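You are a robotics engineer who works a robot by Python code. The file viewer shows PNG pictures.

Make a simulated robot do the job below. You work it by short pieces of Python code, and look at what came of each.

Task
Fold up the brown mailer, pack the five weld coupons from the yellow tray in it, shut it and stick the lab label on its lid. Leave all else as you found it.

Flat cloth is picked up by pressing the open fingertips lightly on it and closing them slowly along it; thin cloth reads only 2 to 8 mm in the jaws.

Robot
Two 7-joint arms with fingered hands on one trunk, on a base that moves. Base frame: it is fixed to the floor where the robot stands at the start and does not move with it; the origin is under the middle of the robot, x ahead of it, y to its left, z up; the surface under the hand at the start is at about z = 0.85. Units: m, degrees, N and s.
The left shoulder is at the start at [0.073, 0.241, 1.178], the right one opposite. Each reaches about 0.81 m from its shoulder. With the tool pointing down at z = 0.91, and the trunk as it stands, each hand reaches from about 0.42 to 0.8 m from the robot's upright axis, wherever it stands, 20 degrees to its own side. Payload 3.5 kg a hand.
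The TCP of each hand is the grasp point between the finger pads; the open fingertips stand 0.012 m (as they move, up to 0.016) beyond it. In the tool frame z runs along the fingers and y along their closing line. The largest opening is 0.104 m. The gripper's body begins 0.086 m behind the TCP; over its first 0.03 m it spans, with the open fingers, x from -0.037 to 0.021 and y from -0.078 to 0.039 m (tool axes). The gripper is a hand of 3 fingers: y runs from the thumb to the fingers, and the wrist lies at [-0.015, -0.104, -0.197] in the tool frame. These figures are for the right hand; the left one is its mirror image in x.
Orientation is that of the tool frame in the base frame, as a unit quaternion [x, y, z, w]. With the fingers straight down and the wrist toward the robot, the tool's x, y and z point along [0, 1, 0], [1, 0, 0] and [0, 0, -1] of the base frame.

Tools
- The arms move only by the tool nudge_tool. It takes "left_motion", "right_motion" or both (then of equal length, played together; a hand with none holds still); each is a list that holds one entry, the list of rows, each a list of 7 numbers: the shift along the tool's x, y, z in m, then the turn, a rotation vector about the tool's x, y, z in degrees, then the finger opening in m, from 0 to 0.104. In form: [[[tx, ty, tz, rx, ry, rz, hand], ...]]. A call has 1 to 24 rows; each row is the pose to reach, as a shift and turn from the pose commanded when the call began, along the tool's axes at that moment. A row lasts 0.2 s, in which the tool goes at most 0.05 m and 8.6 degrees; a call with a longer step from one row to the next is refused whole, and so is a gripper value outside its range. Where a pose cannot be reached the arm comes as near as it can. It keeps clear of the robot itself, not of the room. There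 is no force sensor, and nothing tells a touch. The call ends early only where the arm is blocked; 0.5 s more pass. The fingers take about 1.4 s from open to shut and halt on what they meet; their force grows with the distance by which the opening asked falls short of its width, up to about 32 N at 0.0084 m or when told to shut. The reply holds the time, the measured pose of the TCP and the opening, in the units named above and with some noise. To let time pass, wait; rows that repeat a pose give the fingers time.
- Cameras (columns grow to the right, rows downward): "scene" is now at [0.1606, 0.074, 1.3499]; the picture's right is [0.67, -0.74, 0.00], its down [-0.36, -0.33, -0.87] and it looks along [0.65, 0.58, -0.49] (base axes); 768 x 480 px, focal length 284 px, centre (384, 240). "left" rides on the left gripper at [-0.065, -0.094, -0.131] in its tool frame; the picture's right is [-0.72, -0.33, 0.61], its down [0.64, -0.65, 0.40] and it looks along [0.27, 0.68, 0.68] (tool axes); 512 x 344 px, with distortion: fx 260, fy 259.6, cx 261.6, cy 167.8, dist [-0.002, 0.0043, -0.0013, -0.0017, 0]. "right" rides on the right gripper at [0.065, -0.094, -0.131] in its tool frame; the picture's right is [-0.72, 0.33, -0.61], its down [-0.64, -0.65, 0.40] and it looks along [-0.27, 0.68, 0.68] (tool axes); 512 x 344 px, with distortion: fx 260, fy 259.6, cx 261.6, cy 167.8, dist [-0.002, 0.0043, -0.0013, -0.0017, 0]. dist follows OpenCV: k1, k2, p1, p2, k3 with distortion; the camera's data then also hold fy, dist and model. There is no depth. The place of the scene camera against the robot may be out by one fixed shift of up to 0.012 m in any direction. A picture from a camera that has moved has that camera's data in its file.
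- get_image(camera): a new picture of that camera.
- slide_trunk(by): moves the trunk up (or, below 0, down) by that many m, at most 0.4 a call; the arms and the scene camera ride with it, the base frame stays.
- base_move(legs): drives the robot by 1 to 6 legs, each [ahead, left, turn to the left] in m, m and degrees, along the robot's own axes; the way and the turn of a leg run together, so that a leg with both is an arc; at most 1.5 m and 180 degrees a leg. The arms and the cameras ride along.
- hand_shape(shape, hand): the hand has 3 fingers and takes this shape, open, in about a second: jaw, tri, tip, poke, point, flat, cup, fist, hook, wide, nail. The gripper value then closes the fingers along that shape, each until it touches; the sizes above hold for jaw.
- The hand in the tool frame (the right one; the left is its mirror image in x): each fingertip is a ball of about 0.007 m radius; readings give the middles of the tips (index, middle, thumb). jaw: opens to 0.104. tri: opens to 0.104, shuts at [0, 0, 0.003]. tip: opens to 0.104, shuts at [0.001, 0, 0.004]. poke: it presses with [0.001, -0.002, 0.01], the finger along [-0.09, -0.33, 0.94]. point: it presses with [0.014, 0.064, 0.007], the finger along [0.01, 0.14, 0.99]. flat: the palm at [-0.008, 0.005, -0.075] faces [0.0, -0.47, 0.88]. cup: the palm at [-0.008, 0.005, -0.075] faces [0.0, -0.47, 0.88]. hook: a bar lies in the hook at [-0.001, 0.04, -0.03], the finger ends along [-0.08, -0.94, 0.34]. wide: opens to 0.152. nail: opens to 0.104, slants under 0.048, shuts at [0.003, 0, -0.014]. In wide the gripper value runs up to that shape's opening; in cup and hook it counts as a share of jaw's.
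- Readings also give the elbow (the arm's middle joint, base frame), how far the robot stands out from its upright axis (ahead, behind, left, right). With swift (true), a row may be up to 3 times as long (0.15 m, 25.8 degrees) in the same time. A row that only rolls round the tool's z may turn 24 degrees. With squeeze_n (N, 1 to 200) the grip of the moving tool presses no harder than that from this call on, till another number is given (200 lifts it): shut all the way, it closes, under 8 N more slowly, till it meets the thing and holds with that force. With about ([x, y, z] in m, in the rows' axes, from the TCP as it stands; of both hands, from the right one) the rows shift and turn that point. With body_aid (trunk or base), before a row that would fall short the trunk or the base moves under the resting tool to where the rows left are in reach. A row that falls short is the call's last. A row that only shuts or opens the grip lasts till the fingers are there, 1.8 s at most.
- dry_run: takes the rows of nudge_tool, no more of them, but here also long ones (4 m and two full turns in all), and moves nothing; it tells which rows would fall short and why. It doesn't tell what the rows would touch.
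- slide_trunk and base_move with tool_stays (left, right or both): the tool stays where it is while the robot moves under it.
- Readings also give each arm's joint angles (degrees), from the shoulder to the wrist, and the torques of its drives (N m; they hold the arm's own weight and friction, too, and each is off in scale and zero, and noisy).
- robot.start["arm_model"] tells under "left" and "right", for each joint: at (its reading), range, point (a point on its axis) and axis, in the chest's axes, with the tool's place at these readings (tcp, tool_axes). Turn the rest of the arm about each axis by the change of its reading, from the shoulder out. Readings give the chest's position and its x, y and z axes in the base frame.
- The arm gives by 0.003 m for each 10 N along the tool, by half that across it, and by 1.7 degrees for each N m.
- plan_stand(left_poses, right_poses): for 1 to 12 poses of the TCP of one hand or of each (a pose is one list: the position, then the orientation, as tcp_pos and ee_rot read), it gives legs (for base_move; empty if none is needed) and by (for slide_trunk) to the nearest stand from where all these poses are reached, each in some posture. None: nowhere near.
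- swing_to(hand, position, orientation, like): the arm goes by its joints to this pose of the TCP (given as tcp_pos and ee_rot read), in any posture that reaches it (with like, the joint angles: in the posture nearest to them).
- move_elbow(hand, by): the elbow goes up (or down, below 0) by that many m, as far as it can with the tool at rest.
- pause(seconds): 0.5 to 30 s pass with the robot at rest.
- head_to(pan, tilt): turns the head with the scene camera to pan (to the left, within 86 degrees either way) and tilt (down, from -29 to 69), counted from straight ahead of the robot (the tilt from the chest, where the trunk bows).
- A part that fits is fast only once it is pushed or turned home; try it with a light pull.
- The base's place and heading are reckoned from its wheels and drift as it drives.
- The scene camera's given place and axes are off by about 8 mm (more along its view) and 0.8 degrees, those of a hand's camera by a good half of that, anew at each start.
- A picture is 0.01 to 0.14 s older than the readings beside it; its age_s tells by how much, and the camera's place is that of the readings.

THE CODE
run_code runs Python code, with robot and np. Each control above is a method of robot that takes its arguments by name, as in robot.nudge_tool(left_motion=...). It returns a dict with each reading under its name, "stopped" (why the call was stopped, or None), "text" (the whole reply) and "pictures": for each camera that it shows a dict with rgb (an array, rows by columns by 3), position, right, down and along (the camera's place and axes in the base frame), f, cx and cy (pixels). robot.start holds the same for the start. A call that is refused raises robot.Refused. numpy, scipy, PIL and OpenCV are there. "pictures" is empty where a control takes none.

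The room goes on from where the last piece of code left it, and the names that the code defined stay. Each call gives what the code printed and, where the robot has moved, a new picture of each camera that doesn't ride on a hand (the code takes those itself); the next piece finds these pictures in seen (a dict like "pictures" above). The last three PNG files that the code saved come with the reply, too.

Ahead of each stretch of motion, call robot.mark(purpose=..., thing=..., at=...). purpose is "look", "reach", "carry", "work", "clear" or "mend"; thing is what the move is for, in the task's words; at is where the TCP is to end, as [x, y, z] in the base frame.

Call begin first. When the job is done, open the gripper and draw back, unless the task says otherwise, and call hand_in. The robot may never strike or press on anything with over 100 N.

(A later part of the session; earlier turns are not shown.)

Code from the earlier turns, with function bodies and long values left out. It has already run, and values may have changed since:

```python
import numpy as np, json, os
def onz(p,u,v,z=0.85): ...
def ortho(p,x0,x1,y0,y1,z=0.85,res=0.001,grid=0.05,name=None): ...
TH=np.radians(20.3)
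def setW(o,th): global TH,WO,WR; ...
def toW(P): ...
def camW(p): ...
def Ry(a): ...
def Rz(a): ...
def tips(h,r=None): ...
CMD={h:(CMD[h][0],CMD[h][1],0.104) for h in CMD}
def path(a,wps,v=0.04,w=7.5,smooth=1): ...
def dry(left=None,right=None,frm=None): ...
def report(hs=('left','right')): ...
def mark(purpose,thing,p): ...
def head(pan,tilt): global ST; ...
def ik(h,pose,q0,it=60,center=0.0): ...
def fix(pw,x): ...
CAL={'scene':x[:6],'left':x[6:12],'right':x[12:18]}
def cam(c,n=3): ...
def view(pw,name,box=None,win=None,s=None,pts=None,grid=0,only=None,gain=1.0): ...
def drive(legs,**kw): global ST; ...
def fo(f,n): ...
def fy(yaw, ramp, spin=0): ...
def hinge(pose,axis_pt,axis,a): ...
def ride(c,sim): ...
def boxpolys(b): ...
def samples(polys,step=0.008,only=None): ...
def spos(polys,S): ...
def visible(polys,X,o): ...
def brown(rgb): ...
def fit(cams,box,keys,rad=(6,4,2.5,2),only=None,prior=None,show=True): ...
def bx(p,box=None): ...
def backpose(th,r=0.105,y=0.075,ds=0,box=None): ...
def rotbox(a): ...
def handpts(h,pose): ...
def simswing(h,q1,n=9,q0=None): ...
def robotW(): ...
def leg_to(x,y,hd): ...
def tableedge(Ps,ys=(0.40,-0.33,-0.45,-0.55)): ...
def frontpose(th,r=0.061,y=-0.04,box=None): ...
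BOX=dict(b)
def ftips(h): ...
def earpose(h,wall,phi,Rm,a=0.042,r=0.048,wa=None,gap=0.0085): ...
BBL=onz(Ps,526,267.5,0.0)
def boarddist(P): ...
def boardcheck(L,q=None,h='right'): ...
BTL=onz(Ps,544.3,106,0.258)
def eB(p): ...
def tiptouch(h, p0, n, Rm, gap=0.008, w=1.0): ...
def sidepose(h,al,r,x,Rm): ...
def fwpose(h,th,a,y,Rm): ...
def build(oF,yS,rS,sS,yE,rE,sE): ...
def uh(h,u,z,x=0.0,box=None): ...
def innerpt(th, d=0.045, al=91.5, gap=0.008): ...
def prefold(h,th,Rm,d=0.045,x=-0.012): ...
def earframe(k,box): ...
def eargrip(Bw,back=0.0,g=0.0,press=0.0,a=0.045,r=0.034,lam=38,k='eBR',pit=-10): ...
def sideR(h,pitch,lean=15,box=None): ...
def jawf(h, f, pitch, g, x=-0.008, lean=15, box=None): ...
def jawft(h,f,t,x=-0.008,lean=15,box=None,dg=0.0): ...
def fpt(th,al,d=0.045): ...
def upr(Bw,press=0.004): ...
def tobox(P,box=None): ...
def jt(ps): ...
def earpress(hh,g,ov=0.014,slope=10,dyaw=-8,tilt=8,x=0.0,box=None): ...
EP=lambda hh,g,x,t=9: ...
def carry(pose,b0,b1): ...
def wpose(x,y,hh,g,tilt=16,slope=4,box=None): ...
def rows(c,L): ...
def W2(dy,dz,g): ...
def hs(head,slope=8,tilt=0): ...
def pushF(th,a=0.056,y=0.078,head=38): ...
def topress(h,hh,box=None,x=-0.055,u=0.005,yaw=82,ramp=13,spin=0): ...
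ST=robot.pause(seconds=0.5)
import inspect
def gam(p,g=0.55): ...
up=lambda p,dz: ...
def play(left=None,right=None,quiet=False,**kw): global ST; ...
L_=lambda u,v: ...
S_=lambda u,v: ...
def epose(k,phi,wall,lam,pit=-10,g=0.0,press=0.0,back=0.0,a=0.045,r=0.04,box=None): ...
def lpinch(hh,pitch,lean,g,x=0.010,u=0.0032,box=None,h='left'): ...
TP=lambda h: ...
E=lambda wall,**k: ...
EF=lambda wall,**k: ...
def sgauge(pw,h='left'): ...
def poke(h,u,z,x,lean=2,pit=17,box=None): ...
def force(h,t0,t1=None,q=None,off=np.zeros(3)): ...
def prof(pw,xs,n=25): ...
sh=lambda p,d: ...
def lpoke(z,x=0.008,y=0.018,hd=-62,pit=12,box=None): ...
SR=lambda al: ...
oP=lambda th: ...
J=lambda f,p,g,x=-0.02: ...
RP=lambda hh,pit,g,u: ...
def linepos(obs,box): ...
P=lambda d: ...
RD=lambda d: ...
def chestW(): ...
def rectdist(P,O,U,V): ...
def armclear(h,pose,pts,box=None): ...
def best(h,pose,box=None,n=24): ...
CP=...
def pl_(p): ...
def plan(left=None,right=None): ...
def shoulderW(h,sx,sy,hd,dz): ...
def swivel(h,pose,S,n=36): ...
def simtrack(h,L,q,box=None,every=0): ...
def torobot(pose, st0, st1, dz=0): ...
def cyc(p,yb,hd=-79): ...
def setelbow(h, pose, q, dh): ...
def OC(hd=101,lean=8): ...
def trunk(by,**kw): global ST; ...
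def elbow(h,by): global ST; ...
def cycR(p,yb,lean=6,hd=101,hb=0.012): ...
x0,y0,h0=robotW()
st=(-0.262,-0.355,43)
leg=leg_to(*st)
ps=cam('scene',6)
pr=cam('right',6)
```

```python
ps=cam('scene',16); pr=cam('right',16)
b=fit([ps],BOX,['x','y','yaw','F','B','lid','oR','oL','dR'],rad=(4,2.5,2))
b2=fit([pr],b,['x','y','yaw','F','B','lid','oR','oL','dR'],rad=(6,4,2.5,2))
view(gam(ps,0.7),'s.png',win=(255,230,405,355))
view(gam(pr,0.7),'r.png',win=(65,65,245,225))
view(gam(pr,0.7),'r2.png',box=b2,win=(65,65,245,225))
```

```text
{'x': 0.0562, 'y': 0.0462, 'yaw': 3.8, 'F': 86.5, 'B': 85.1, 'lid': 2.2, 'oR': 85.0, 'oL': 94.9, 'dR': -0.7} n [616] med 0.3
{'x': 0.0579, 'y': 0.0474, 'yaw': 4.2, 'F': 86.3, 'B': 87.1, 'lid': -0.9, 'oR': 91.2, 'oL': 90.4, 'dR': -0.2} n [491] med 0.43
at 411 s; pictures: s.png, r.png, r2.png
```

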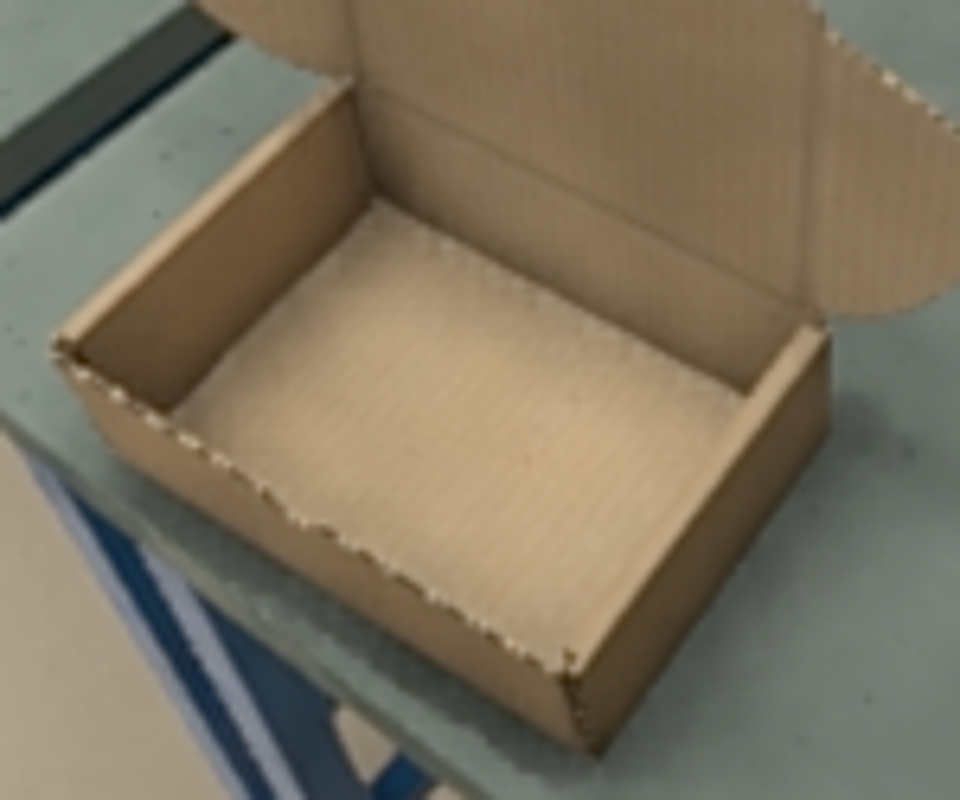

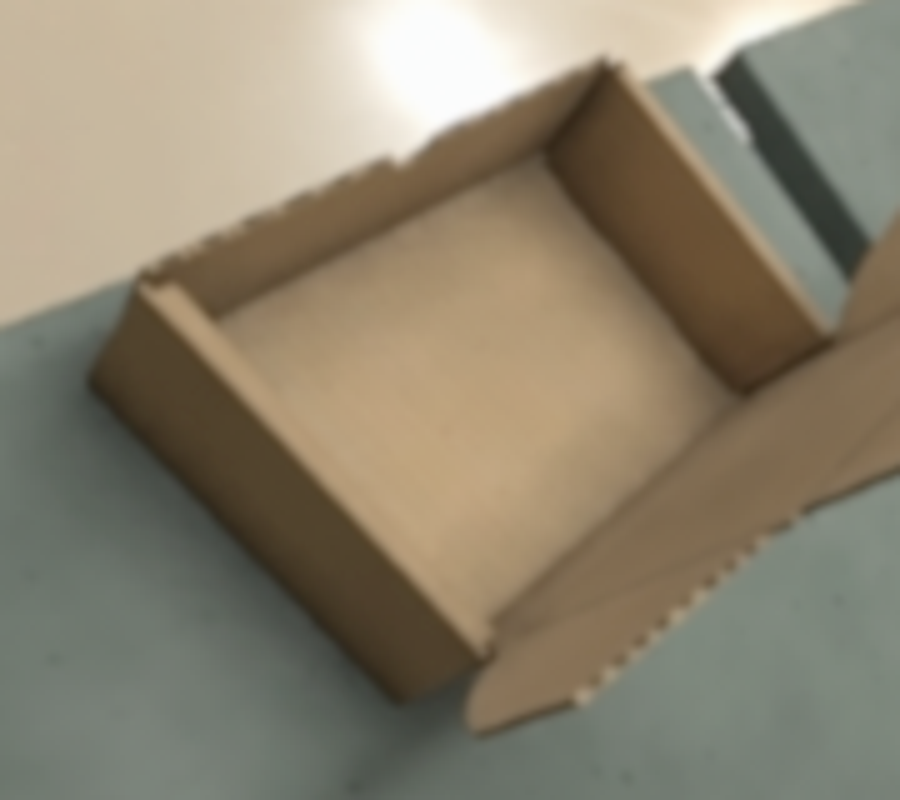

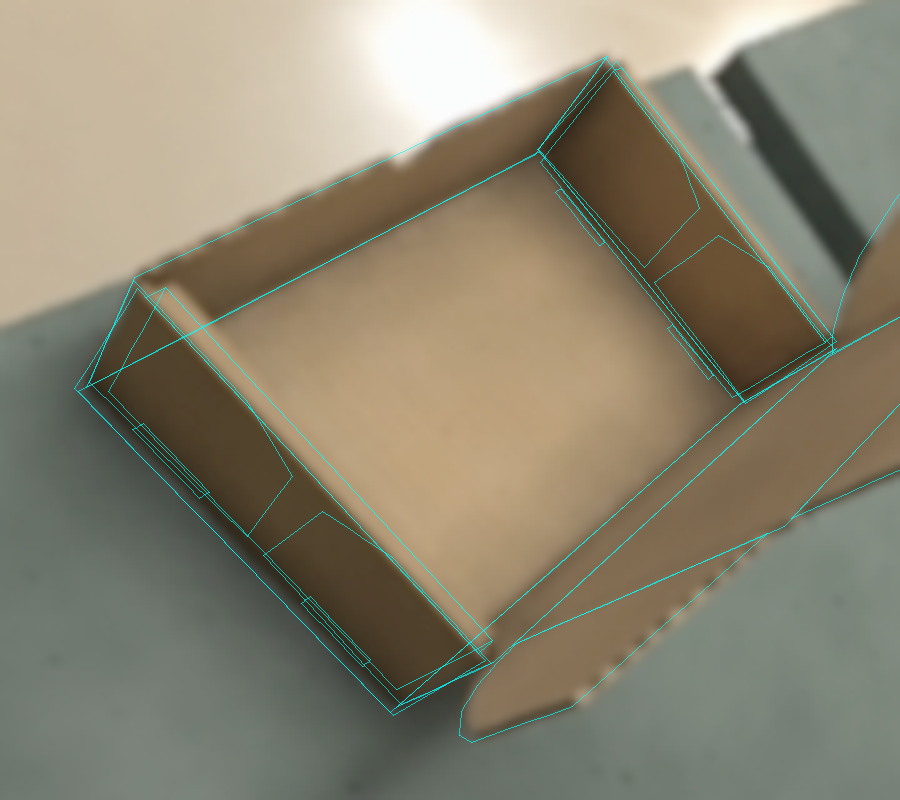

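```python
import inspect, linecache
names=['P_','ori','OC','seg','path','stretch','lerp','up','sh','dry','play','meas','tips','ftips','report','sync','force','mark','shape','head','swing','trunk','elbow','drive','leg_to','robotW','cycR','simtrack','cam','gam','view','onz','tri','proj','fit','bx','tobox']
for n in names:
    try:
        f=globals()[n]
        c=f.__code__
        ls=linecache.cache[c.co_filename][2]
        i=c.co_firstlineno-1
        out=[ls[i]]
        for l in ls[i+1:]:
            if l.strip()=='' or l[0] in ' \t': out.append(l)
            else: break
        print(''.join(out).rstrip()); 
    except Exception as e:
        print(n,'ERR',e)
```

```text
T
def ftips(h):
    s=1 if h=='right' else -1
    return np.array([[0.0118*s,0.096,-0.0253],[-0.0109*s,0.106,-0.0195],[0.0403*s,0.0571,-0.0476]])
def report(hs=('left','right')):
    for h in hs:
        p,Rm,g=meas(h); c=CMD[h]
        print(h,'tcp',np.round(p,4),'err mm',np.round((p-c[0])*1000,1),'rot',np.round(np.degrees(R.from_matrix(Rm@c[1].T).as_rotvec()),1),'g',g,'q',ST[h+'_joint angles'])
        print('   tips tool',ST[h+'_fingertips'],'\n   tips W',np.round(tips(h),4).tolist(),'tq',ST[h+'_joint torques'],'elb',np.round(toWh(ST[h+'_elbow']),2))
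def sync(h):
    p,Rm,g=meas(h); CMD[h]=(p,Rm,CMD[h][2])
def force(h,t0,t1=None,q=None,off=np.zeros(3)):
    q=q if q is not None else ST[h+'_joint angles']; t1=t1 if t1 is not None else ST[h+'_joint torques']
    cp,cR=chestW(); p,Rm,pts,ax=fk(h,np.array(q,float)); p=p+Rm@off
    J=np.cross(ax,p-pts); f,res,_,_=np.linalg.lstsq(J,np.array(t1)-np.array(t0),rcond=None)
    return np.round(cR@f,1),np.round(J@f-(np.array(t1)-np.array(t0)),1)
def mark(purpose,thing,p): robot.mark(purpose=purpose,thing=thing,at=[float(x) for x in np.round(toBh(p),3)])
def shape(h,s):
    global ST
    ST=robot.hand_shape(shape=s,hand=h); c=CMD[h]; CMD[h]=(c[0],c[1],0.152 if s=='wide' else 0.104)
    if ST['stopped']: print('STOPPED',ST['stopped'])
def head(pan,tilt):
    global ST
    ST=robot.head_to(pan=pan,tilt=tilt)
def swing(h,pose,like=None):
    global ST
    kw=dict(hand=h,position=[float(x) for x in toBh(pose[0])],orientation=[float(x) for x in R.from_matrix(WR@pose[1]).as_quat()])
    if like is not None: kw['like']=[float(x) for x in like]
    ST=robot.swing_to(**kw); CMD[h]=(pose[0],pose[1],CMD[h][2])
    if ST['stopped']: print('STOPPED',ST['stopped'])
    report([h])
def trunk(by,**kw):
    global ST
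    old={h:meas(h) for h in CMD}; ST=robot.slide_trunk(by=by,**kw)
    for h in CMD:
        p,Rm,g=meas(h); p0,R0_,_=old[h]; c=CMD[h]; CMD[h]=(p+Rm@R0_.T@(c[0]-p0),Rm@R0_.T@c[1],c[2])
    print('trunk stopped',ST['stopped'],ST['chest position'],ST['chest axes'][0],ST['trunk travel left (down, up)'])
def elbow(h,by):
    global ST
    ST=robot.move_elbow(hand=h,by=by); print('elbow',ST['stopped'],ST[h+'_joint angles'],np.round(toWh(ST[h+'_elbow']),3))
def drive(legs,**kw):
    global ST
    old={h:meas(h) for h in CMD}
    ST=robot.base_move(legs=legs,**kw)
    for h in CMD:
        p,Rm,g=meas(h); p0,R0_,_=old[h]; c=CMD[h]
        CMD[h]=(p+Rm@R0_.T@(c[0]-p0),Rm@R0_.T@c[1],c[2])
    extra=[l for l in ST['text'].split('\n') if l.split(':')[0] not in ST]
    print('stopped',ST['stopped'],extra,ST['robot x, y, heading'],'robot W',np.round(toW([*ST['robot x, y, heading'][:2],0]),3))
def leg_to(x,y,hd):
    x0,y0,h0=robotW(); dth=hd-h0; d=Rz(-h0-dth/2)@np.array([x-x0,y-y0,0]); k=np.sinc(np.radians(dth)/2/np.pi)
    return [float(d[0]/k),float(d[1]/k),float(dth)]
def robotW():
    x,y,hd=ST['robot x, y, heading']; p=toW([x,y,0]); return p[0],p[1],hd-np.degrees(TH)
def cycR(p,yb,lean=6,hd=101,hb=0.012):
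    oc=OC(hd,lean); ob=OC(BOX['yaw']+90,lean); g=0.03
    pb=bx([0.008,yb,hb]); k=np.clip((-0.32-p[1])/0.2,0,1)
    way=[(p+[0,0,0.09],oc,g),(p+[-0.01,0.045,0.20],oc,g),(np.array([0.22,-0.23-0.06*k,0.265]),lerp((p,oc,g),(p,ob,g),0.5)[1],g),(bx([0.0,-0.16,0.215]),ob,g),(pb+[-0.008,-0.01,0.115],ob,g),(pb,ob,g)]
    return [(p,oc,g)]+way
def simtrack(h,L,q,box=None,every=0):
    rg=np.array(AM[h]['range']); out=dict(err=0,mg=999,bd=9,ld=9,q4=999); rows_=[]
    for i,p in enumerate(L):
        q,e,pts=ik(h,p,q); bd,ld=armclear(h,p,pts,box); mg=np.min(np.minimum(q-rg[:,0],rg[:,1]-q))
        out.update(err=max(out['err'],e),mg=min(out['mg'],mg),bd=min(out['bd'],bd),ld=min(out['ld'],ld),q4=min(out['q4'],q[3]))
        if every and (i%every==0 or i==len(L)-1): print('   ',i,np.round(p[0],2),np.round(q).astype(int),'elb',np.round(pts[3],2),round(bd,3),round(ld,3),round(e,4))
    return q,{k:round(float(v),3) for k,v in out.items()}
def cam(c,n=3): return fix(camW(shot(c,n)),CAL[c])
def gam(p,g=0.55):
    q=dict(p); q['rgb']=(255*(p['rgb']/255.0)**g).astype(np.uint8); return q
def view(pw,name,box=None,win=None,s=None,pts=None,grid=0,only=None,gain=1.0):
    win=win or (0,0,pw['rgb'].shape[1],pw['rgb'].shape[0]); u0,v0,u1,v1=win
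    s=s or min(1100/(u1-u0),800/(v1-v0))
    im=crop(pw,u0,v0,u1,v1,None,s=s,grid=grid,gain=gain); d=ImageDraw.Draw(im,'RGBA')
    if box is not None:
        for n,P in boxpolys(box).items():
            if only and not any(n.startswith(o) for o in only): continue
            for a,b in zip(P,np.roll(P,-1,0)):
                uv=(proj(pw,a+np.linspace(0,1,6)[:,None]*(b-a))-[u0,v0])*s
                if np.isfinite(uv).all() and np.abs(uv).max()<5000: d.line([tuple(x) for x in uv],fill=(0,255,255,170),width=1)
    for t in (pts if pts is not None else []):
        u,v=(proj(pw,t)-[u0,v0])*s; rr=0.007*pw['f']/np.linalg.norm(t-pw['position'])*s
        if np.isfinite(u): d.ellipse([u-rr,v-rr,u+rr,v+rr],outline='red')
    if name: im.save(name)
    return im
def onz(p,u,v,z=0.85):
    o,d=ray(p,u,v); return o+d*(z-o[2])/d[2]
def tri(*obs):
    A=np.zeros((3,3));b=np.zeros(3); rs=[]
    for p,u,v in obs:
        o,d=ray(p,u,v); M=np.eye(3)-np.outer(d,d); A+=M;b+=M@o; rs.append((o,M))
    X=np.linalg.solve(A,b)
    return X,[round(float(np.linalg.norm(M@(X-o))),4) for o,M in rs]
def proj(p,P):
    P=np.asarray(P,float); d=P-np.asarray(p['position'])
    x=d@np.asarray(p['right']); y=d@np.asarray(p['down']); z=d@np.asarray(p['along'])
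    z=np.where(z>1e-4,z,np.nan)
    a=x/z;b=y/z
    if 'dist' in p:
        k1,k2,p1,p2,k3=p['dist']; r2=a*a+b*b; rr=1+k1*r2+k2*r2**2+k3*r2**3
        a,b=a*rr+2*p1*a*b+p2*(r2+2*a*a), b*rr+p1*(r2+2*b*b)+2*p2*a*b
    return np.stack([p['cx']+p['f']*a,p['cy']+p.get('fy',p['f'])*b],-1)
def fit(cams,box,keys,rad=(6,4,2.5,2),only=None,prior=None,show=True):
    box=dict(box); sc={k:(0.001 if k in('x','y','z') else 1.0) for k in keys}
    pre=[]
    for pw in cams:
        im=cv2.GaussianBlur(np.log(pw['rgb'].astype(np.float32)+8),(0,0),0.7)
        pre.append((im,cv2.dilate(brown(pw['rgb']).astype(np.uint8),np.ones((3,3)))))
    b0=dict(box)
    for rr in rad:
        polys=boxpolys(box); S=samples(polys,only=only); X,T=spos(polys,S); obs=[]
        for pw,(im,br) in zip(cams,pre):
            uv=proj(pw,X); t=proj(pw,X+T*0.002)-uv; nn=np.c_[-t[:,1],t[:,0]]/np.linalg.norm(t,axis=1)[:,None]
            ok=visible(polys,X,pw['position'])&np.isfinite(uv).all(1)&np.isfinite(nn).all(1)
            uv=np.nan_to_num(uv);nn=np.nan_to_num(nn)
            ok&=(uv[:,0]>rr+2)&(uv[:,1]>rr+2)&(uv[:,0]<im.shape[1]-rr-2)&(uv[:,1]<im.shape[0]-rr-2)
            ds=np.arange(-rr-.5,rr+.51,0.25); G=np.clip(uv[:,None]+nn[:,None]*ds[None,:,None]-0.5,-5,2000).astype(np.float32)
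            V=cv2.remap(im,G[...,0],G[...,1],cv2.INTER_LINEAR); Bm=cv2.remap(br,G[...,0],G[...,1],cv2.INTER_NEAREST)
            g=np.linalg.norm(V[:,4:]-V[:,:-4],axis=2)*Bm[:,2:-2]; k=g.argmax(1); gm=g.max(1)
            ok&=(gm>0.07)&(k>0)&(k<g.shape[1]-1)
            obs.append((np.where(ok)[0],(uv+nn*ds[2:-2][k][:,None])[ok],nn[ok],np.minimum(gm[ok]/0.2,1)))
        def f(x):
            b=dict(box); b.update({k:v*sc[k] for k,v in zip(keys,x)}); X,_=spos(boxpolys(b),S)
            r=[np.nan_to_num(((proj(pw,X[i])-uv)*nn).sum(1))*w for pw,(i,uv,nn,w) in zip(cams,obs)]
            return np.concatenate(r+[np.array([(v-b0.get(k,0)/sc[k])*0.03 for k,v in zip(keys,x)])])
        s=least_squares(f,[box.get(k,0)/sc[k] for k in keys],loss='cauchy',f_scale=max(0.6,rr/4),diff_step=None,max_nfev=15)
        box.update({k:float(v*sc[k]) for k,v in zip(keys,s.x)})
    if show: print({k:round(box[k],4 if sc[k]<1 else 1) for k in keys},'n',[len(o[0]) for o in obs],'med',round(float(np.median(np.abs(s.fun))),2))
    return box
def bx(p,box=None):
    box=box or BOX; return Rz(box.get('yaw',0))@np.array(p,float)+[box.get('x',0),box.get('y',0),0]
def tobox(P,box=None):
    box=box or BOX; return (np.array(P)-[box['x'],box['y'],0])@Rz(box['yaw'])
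at 411 s; pictures: none, as the robot has not moved
```

```python
def src(ns):
    for n in ns:
        try:
            f=globals()[n]; c=f.__code__
            ls=linecache.cache[c.co_filename][2]; i=c.co_firstlineno-1; out=[ls[i]]
            for l in ls[i+1:]:
                if l.strip()=='' or l[0] in ' \t': out.append(l)
                else: break
            print(''.join(out).rstrip())
        except Exception as e: print(n,'ERR',e)
src(['P_','ori','OC','seg','path','stretch','lerp','up','sh','dry','play','meas','tips','ik','armclear','hinge','carry'])
```

```text
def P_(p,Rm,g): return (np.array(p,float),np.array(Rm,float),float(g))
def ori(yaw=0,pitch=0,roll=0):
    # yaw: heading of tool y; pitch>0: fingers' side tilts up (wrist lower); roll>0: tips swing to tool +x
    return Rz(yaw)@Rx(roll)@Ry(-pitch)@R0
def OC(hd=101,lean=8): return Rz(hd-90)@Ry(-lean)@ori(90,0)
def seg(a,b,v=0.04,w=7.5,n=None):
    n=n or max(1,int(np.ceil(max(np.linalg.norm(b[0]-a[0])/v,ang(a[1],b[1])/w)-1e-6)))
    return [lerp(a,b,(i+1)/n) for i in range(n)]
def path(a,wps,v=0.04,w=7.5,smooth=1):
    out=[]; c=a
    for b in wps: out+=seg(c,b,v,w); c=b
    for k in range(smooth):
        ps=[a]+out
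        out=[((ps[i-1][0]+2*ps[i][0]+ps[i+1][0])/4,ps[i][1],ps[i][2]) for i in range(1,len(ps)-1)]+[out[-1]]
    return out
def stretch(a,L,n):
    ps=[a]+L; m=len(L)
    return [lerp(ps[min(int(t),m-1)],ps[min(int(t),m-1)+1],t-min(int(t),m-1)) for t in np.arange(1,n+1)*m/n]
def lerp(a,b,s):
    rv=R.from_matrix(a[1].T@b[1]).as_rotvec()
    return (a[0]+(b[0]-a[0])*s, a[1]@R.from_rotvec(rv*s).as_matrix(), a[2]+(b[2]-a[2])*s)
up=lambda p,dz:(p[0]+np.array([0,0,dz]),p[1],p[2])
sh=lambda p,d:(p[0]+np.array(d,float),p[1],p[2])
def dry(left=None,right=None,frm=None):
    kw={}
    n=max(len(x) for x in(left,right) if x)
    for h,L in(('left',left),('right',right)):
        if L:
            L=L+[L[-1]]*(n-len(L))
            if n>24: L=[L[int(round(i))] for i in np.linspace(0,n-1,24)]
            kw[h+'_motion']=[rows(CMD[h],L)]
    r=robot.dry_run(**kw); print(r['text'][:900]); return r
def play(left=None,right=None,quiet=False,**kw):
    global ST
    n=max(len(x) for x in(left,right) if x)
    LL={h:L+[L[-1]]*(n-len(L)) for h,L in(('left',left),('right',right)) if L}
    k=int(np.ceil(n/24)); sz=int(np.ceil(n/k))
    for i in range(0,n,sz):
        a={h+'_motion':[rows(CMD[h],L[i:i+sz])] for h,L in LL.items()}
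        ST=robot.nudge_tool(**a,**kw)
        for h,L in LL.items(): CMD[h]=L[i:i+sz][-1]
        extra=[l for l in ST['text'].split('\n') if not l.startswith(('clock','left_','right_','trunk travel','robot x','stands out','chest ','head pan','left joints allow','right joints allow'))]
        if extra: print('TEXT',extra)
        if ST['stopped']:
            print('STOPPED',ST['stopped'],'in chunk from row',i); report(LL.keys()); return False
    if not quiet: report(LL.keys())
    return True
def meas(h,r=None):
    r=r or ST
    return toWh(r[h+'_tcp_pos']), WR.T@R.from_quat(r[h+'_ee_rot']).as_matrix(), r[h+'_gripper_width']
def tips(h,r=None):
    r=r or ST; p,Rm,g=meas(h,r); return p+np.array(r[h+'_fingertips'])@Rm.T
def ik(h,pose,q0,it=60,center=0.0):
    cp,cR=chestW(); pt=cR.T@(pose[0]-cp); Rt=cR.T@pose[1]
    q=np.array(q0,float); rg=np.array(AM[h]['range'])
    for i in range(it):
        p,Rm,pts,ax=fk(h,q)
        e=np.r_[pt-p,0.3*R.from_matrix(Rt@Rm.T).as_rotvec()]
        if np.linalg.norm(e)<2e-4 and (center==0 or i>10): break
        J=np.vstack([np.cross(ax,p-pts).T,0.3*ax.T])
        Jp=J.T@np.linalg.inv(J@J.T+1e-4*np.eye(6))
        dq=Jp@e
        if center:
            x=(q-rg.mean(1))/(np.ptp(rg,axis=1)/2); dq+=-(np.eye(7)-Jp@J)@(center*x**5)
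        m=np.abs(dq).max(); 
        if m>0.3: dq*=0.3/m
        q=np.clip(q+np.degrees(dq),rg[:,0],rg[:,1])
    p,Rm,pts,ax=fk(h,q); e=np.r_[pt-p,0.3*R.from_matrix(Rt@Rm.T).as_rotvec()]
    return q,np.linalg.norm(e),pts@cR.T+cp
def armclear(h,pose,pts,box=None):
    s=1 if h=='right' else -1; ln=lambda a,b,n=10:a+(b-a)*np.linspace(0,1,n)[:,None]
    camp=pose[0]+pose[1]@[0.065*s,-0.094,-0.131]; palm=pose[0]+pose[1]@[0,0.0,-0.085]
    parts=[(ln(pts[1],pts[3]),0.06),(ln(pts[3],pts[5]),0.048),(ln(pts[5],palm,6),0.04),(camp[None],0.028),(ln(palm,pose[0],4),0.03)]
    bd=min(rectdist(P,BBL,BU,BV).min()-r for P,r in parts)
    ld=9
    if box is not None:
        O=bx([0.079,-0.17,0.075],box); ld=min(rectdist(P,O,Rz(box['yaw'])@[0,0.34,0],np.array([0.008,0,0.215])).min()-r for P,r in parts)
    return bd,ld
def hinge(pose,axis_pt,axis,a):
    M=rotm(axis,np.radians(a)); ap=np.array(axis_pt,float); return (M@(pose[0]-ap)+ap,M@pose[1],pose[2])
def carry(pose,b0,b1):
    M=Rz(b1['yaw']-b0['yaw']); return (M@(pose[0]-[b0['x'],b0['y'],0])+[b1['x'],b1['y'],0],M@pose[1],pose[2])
at 411 s; pictures: none, as the robot has not moved
```

```python
src(['boxpolys','ortho','planeview','setelbow','postures'])
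BOX.update({k:b[k] for k in ('x','y','yaw','F','B','lid','dL','dR') if k in b}); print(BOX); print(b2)
sc=cam('scene'); rc=cam('right')
view(gam(sc,0.8),'s.png',BOX)
view(gam(rc,0.8),'r.png',BOX,pts=list(tips('right'))+list(np.array(CP)))
report()
```

```text
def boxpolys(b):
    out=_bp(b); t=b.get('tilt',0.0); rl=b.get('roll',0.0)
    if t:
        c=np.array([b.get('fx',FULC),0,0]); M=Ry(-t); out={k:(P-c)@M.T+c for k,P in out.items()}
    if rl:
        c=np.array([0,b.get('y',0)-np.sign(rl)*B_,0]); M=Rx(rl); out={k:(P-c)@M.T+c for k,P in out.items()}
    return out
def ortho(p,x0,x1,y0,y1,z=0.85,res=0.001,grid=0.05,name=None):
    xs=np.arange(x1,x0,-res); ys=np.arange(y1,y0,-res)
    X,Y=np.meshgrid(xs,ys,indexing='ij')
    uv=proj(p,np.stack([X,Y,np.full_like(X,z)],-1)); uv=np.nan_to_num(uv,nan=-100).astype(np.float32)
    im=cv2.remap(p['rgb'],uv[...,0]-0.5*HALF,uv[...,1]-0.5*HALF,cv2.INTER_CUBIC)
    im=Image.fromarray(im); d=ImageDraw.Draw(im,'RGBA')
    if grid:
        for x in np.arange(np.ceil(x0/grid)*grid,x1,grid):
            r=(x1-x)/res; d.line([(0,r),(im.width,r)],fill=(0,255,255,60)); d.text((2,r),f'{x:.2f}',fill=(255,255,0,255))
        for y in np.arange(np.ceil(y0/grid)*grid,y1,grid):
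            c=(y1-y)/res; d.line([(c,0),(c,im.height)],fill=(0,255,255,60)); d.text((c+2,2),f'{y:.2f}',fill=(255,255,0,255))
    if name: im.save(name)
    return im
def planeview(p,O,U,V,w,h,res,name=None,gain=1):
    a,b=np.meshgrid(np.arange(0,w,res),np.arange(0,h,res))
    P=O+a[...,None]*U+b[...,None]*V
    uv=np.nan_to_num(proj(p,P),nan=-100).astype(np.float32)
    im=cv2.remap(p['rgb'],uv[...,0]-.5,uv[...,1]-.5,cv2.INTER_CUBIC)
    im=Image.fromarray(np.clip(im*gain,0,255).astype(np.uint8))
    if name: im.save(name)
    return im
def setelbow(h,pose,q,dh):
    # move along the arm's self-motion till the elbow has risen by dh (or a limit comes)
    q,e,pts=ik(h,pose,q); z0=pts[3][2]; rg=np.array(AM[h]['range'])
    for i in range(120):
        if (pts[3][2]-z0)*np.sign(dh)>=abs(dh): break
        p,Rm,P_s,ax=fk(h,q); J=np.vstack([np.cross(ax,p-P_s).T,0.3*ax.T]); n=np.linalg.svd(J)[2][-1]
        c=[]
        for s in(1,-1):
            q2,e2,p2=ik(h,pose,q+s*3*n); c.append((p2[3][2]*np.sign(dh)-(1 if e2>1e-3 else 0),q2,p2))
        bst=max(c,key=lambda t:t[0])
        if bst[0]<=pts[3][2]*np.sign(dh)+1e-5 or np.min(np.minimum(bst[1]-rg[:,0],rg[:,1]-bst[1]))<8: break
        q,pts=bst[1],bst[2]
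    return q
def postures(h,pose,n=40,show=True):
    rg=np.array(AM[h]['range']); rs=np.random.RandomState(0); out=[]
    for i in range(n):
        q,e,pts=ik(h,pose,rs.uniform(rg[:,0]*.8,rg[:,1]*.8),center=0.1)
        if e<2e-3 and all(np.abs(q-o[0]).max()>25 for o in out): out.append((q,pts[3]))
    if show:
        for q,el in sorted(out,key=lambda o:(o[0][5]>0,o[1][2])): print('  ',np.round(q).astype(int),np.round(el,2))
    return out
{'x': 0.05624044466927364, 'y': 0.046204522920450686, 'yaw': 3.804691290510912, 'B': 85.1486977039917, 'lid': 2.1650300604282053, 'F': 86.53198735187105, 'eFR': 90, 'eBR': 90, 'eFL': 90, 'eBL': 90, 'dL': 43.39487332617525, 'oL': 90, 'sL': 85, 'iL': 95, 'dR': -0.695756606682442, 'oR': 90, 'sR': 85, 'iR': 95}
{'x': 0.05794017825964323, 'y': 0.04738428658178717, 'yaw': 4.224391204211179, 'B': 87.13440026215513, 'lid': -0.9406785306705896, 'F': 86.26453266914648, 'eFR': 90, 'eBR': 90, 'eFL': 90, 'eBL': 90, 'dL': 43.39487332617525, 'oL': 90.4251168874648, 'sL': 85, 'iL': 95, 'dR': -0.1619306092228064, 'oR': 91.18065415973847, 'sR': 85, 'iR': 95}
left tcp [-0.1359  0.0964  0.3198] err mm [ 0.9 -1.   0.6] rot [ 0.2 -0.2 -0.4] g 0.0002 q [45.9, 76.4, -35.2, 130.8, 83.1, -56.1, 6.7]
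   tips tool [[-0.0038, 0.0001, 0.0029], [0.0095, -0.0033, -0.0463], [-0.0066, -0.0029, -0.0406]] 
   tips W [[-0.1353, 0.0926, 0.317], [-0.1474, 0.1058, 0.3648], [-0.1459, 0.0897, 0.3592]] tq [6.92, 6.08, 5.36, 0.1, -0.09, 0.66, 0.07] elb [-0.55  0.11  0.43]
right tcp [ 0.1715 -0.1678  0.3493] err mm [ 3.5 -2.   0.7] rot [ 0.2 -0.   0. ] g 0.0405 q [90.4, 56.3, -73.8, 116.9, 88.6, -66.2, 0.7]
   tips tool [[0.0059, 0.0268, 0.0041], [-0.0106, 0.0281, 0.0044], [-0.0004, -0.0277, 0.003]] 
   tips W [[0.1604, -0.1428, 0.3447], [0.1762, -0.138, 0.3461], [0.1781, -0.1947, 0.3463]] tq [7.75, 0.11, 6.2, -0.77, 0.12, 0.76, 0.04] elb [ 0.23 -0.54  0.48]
at 411 s; pictures: s.png, r.png
```

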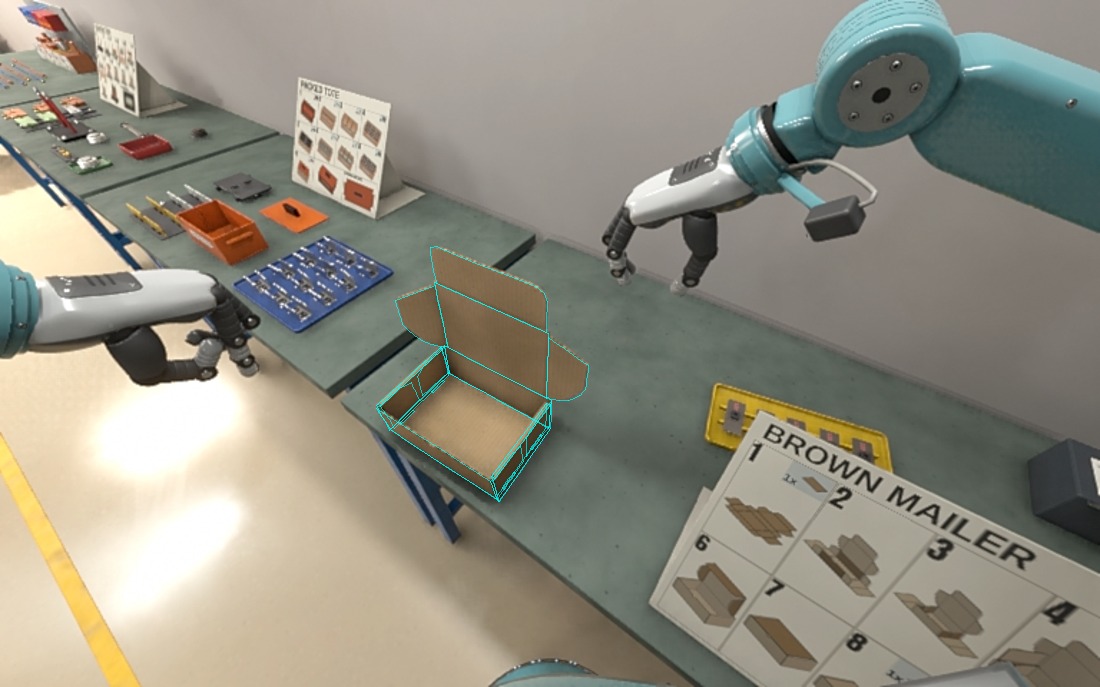

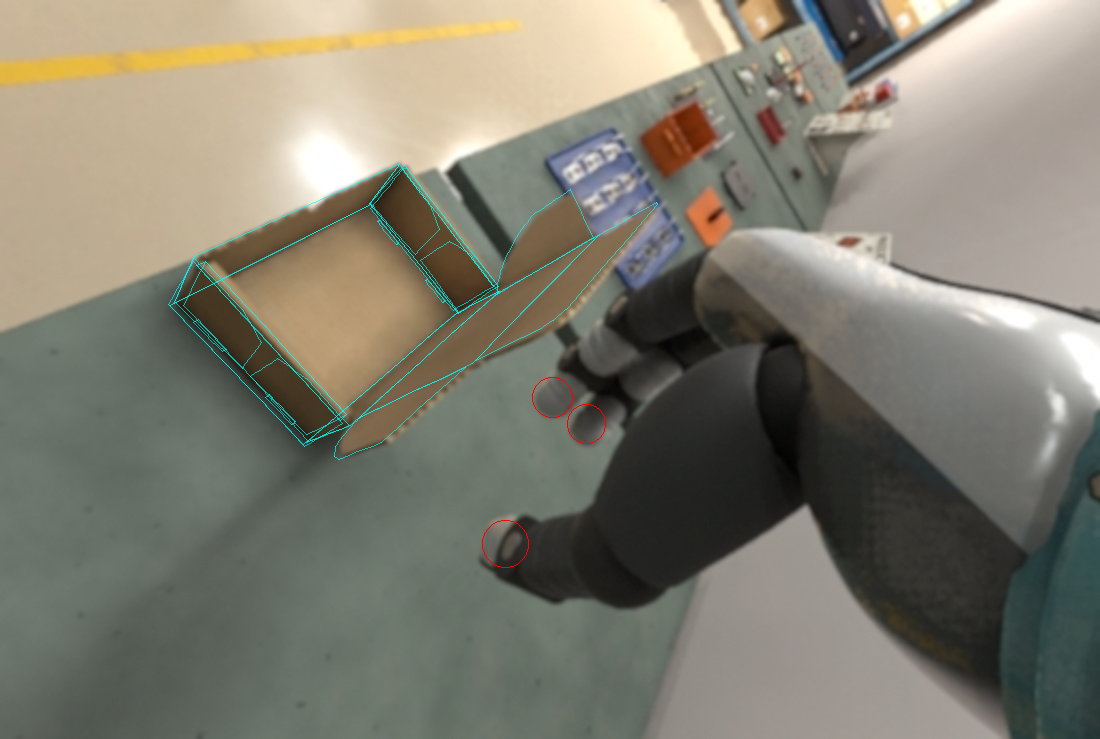

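```python
BOX.update(x=0.057,y=0.047,yaw=4,F=86.4,B=86,lid=0.7,dR=0)
sc=cam('scene',6)
view(gam(sc,0.8),'s.png',None,win=(480,250,640,340),pts=list(np.array(CP)),grid=10)
ortho(gam(sc,0.8),0.22,0.48,-0.6,-0.22,z=0.014,res=0.0004,grid=0.02,name='o.png')
print(CP)
q=np.array(ST['right_joint angles'],float)
p1=np.array(CP[0])+[0.01,0.008,0]
oc=OC(100,6)
L=path(CMD['right'],[(p1+[-0.02,0.02,0.22],oc,0.04),(p1+[0,0,0.09],oc,0.04),(p1,oc,0.04)])
print(simtrack('right',L,q,BOX,2))
```

```text
[array([ 0.332, -0.323,  0.014]), array([ 0.345, -0.372,  0.014]), array([ 0.356, -0.42 ,  0.014]), array([ 0.365, -0.468,  0.014]), array([ 0.376, -0.516,  0.014])]
    0 [ 0.19 -0.19  0.33] [ 87  61 -74 116  89 -64  -4] elb [ 0.23 -0.56  0.47] 0.136 0.059 0.0
    2 [ 0.25 -0.23  0.29] [ 82  69 -75 112  93 -59 -18] elb [ 0.21 -0.61  0.46] 0.106 0.114 0.0
    4 [ 0.3  -0.27  0.25] [ 76  75 -76 104 100 -54 -34] elb [ 0.2  -0.63  0.46] 0.111 0.171 0.0
    6 [ 0.33 -0.3   0.2 ] [ 70  75 -78  96 105 -49 -47] elb [ 0.2  -0.64  0.45] 0.094 0.206 0.0
    8 [ 0.34 -0.31  0.14] [ 63  72 -80  89 109 -42 -57] elb [ 0.2  -0.63  0.43] 0.084 0.222 0.0
    10 [ 0.34 -0.32  0.07] [ 56  67 -81  80 115 -37 -68] elb [ 0.2  -0.61  0.4 ] 0.083 0.23 0.0
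    12 [ 0.34 -0.32  0.01] [ 50  60 -79  69 121 -34 -79] elb [ 0.19 -0.59  0.36] 0.05 0.232 0.0
(array([ 49.51515178,  59.91834186, -78.69651195,  69.06051033, 120.83196674, -34.2240262 , -78.68374707]), {'err': 0.0, 'mg': 27.534, 'bd': 0.05, 'ld': 0.059, 'q4': 69.061})
at 411 s; pictures: s.png, o.png
```

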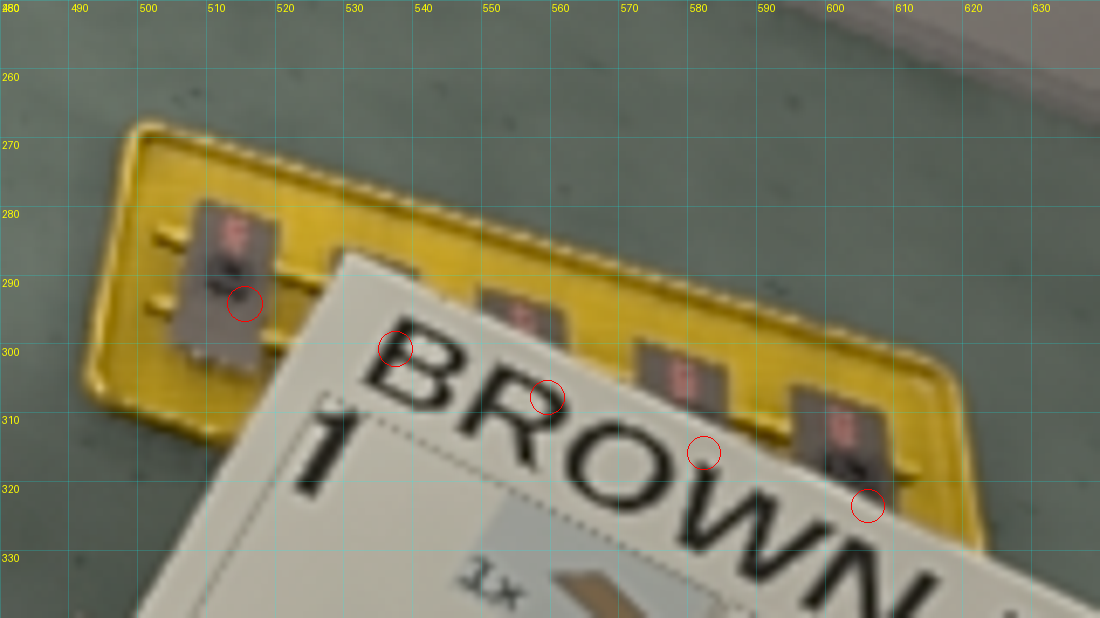

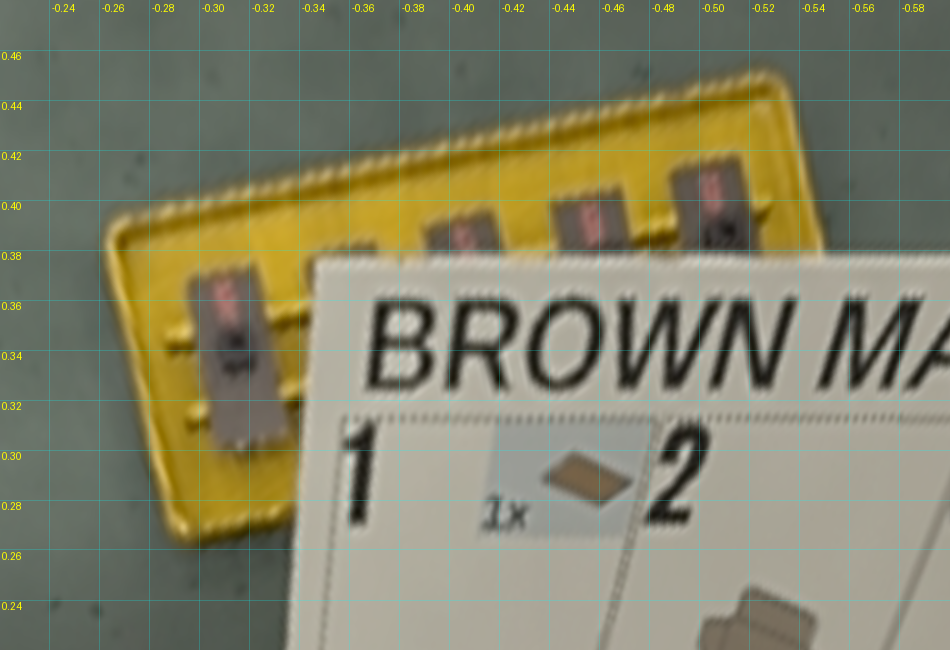

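```python
p1=np.array([0.338,-0.315,0.014]); oc=OC(100.5,6)
sc0=sc
L=path(CMD['right'],[(p1+[-0.035,0.035,0.23],oc,0.04),(p1+[0,0,0.13],oc,0.04),(p1+[0,0,0.075],oc,0.04)],v=0.045)
r=dry(right=L)
if 'every row' in r['text']:
    mark('reach','first weld coupon',p1)
    play(right=L)
    rc=cam('right',4); sc=cam('scene',4)
    view(gam(rc,0.8),'r.png',None,pts=list(tips('right'))+[p1],grid=50)
    ortho(gam(rc,0.8),0.24,0.44,-0.48,-0.24,z=0.014,res=0.0003,grid=0.02,name='o.png')
    view(gam(sc,0.8),'s.png',None,win=(440,200,640,340),pts=list(tips('right')))
```

```text
every row is in reach
right fingertips at the last pose, as now bent (base frame): [[0.577, 0.432, 0.935], [0.592, 0.441, 0.937], [0.612, 0.389, 0.937]]
right tcp [ 0.342  -0.3156  0.0902] err mm [ 4.  -0.6  1.2] rot [ 0.1 -0.1  0.2] g 0.0405 q [56.2, 68.3, -78.0, 81.8, 113.3, -39.0, -66.2]
   tips tool [[0.0059, 0.0268, 0.0041], [-0.0106, 0.0281, 0.0044], [-0.0004, -0.0277, 0.003]] 
   tips W [[0.3317, -0.2903, 0.0855], [0.3476, -0.2859, 0.087], [0.3479, -0.3427, 0.0872]] tq [6.89, 5.92, 5.05, 1.14, 0.28, 0.34, 0.13] elb [ 0.2  -0.62  0.41]
at 414 s; pictures: scene, r.png, o.png, s.png
```

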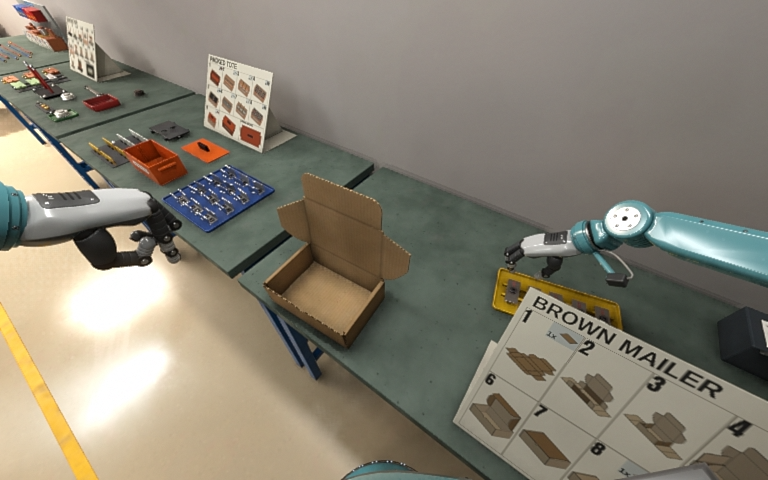

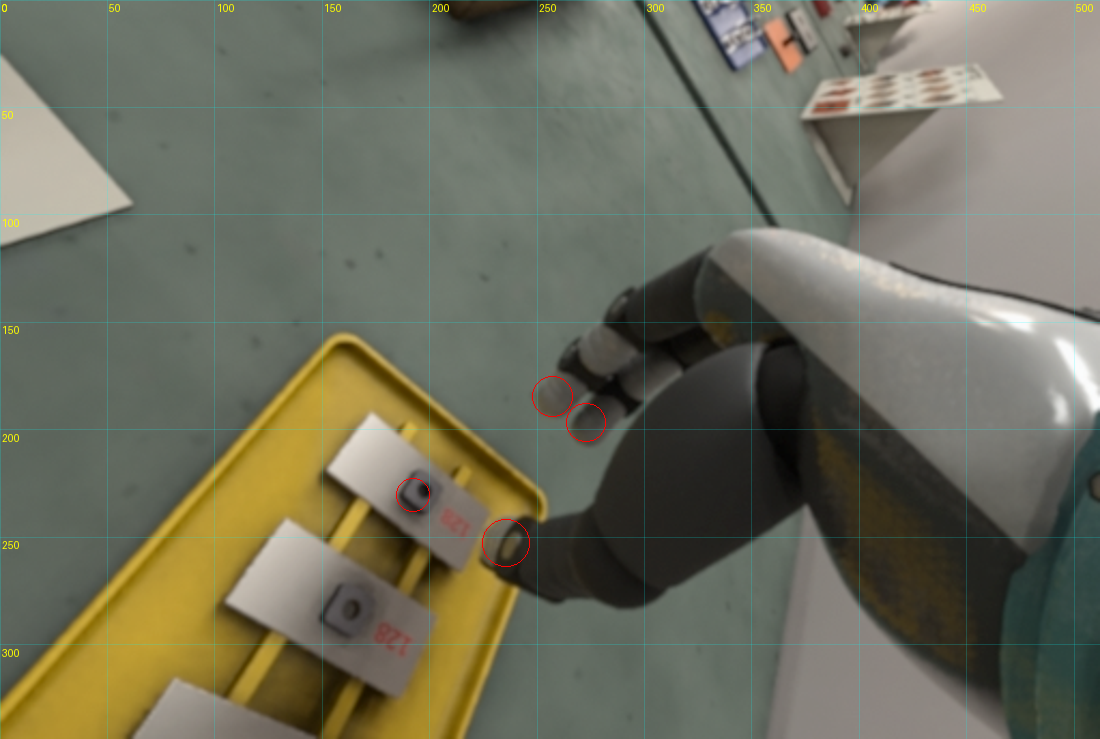

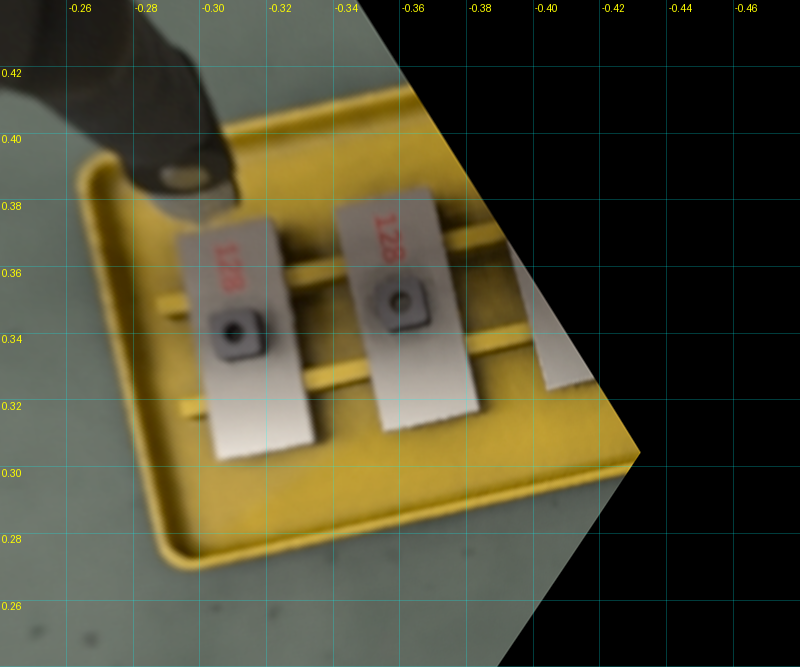

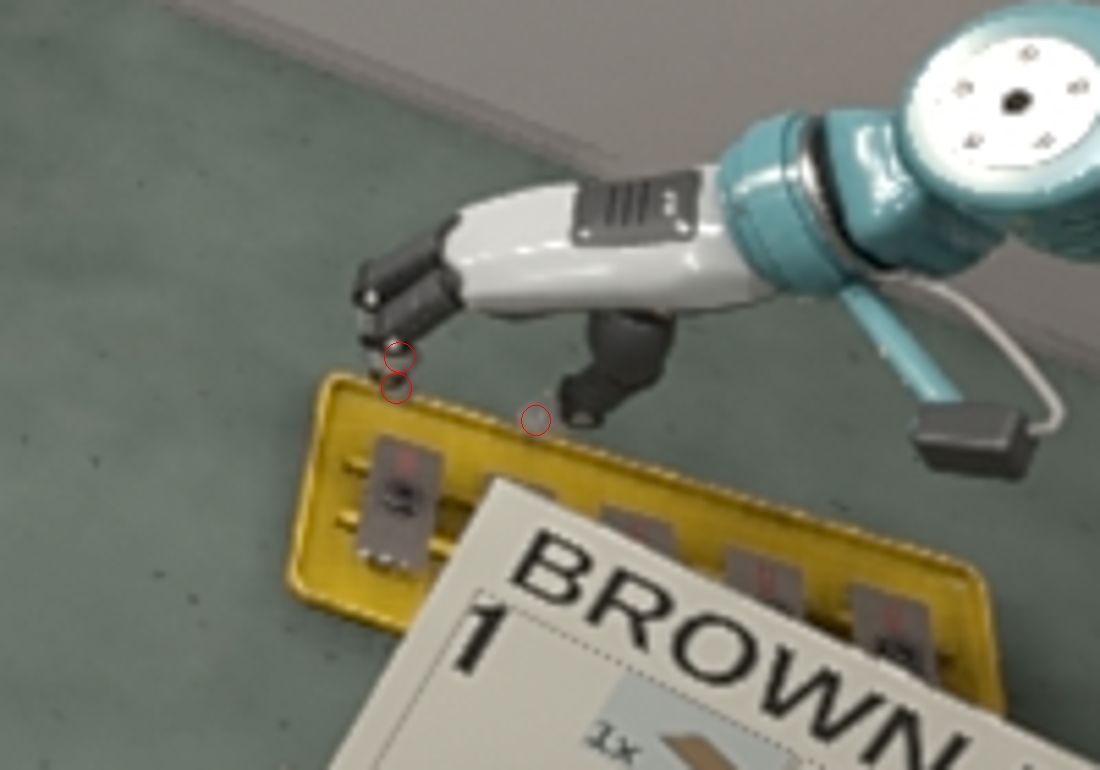

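```python
rc1=cam('right',10); sc1=cam('scene',10)
view(gam(rc1,0.8),'r.png',None,win=(90,145,270,344),grid=10)
view(gam(sc1,0.7),'s.png',None,win=(485,230,575,315),grid=5,pts=list(tips('right')))
print(rc1['position'],sc1['position'])
```

```text
[ 0.28308563 -0.42486396  0.21792788] [-0.16556546 -0.27897453  0.61516871]
at 414 s; pictures: r.png, s.png
```

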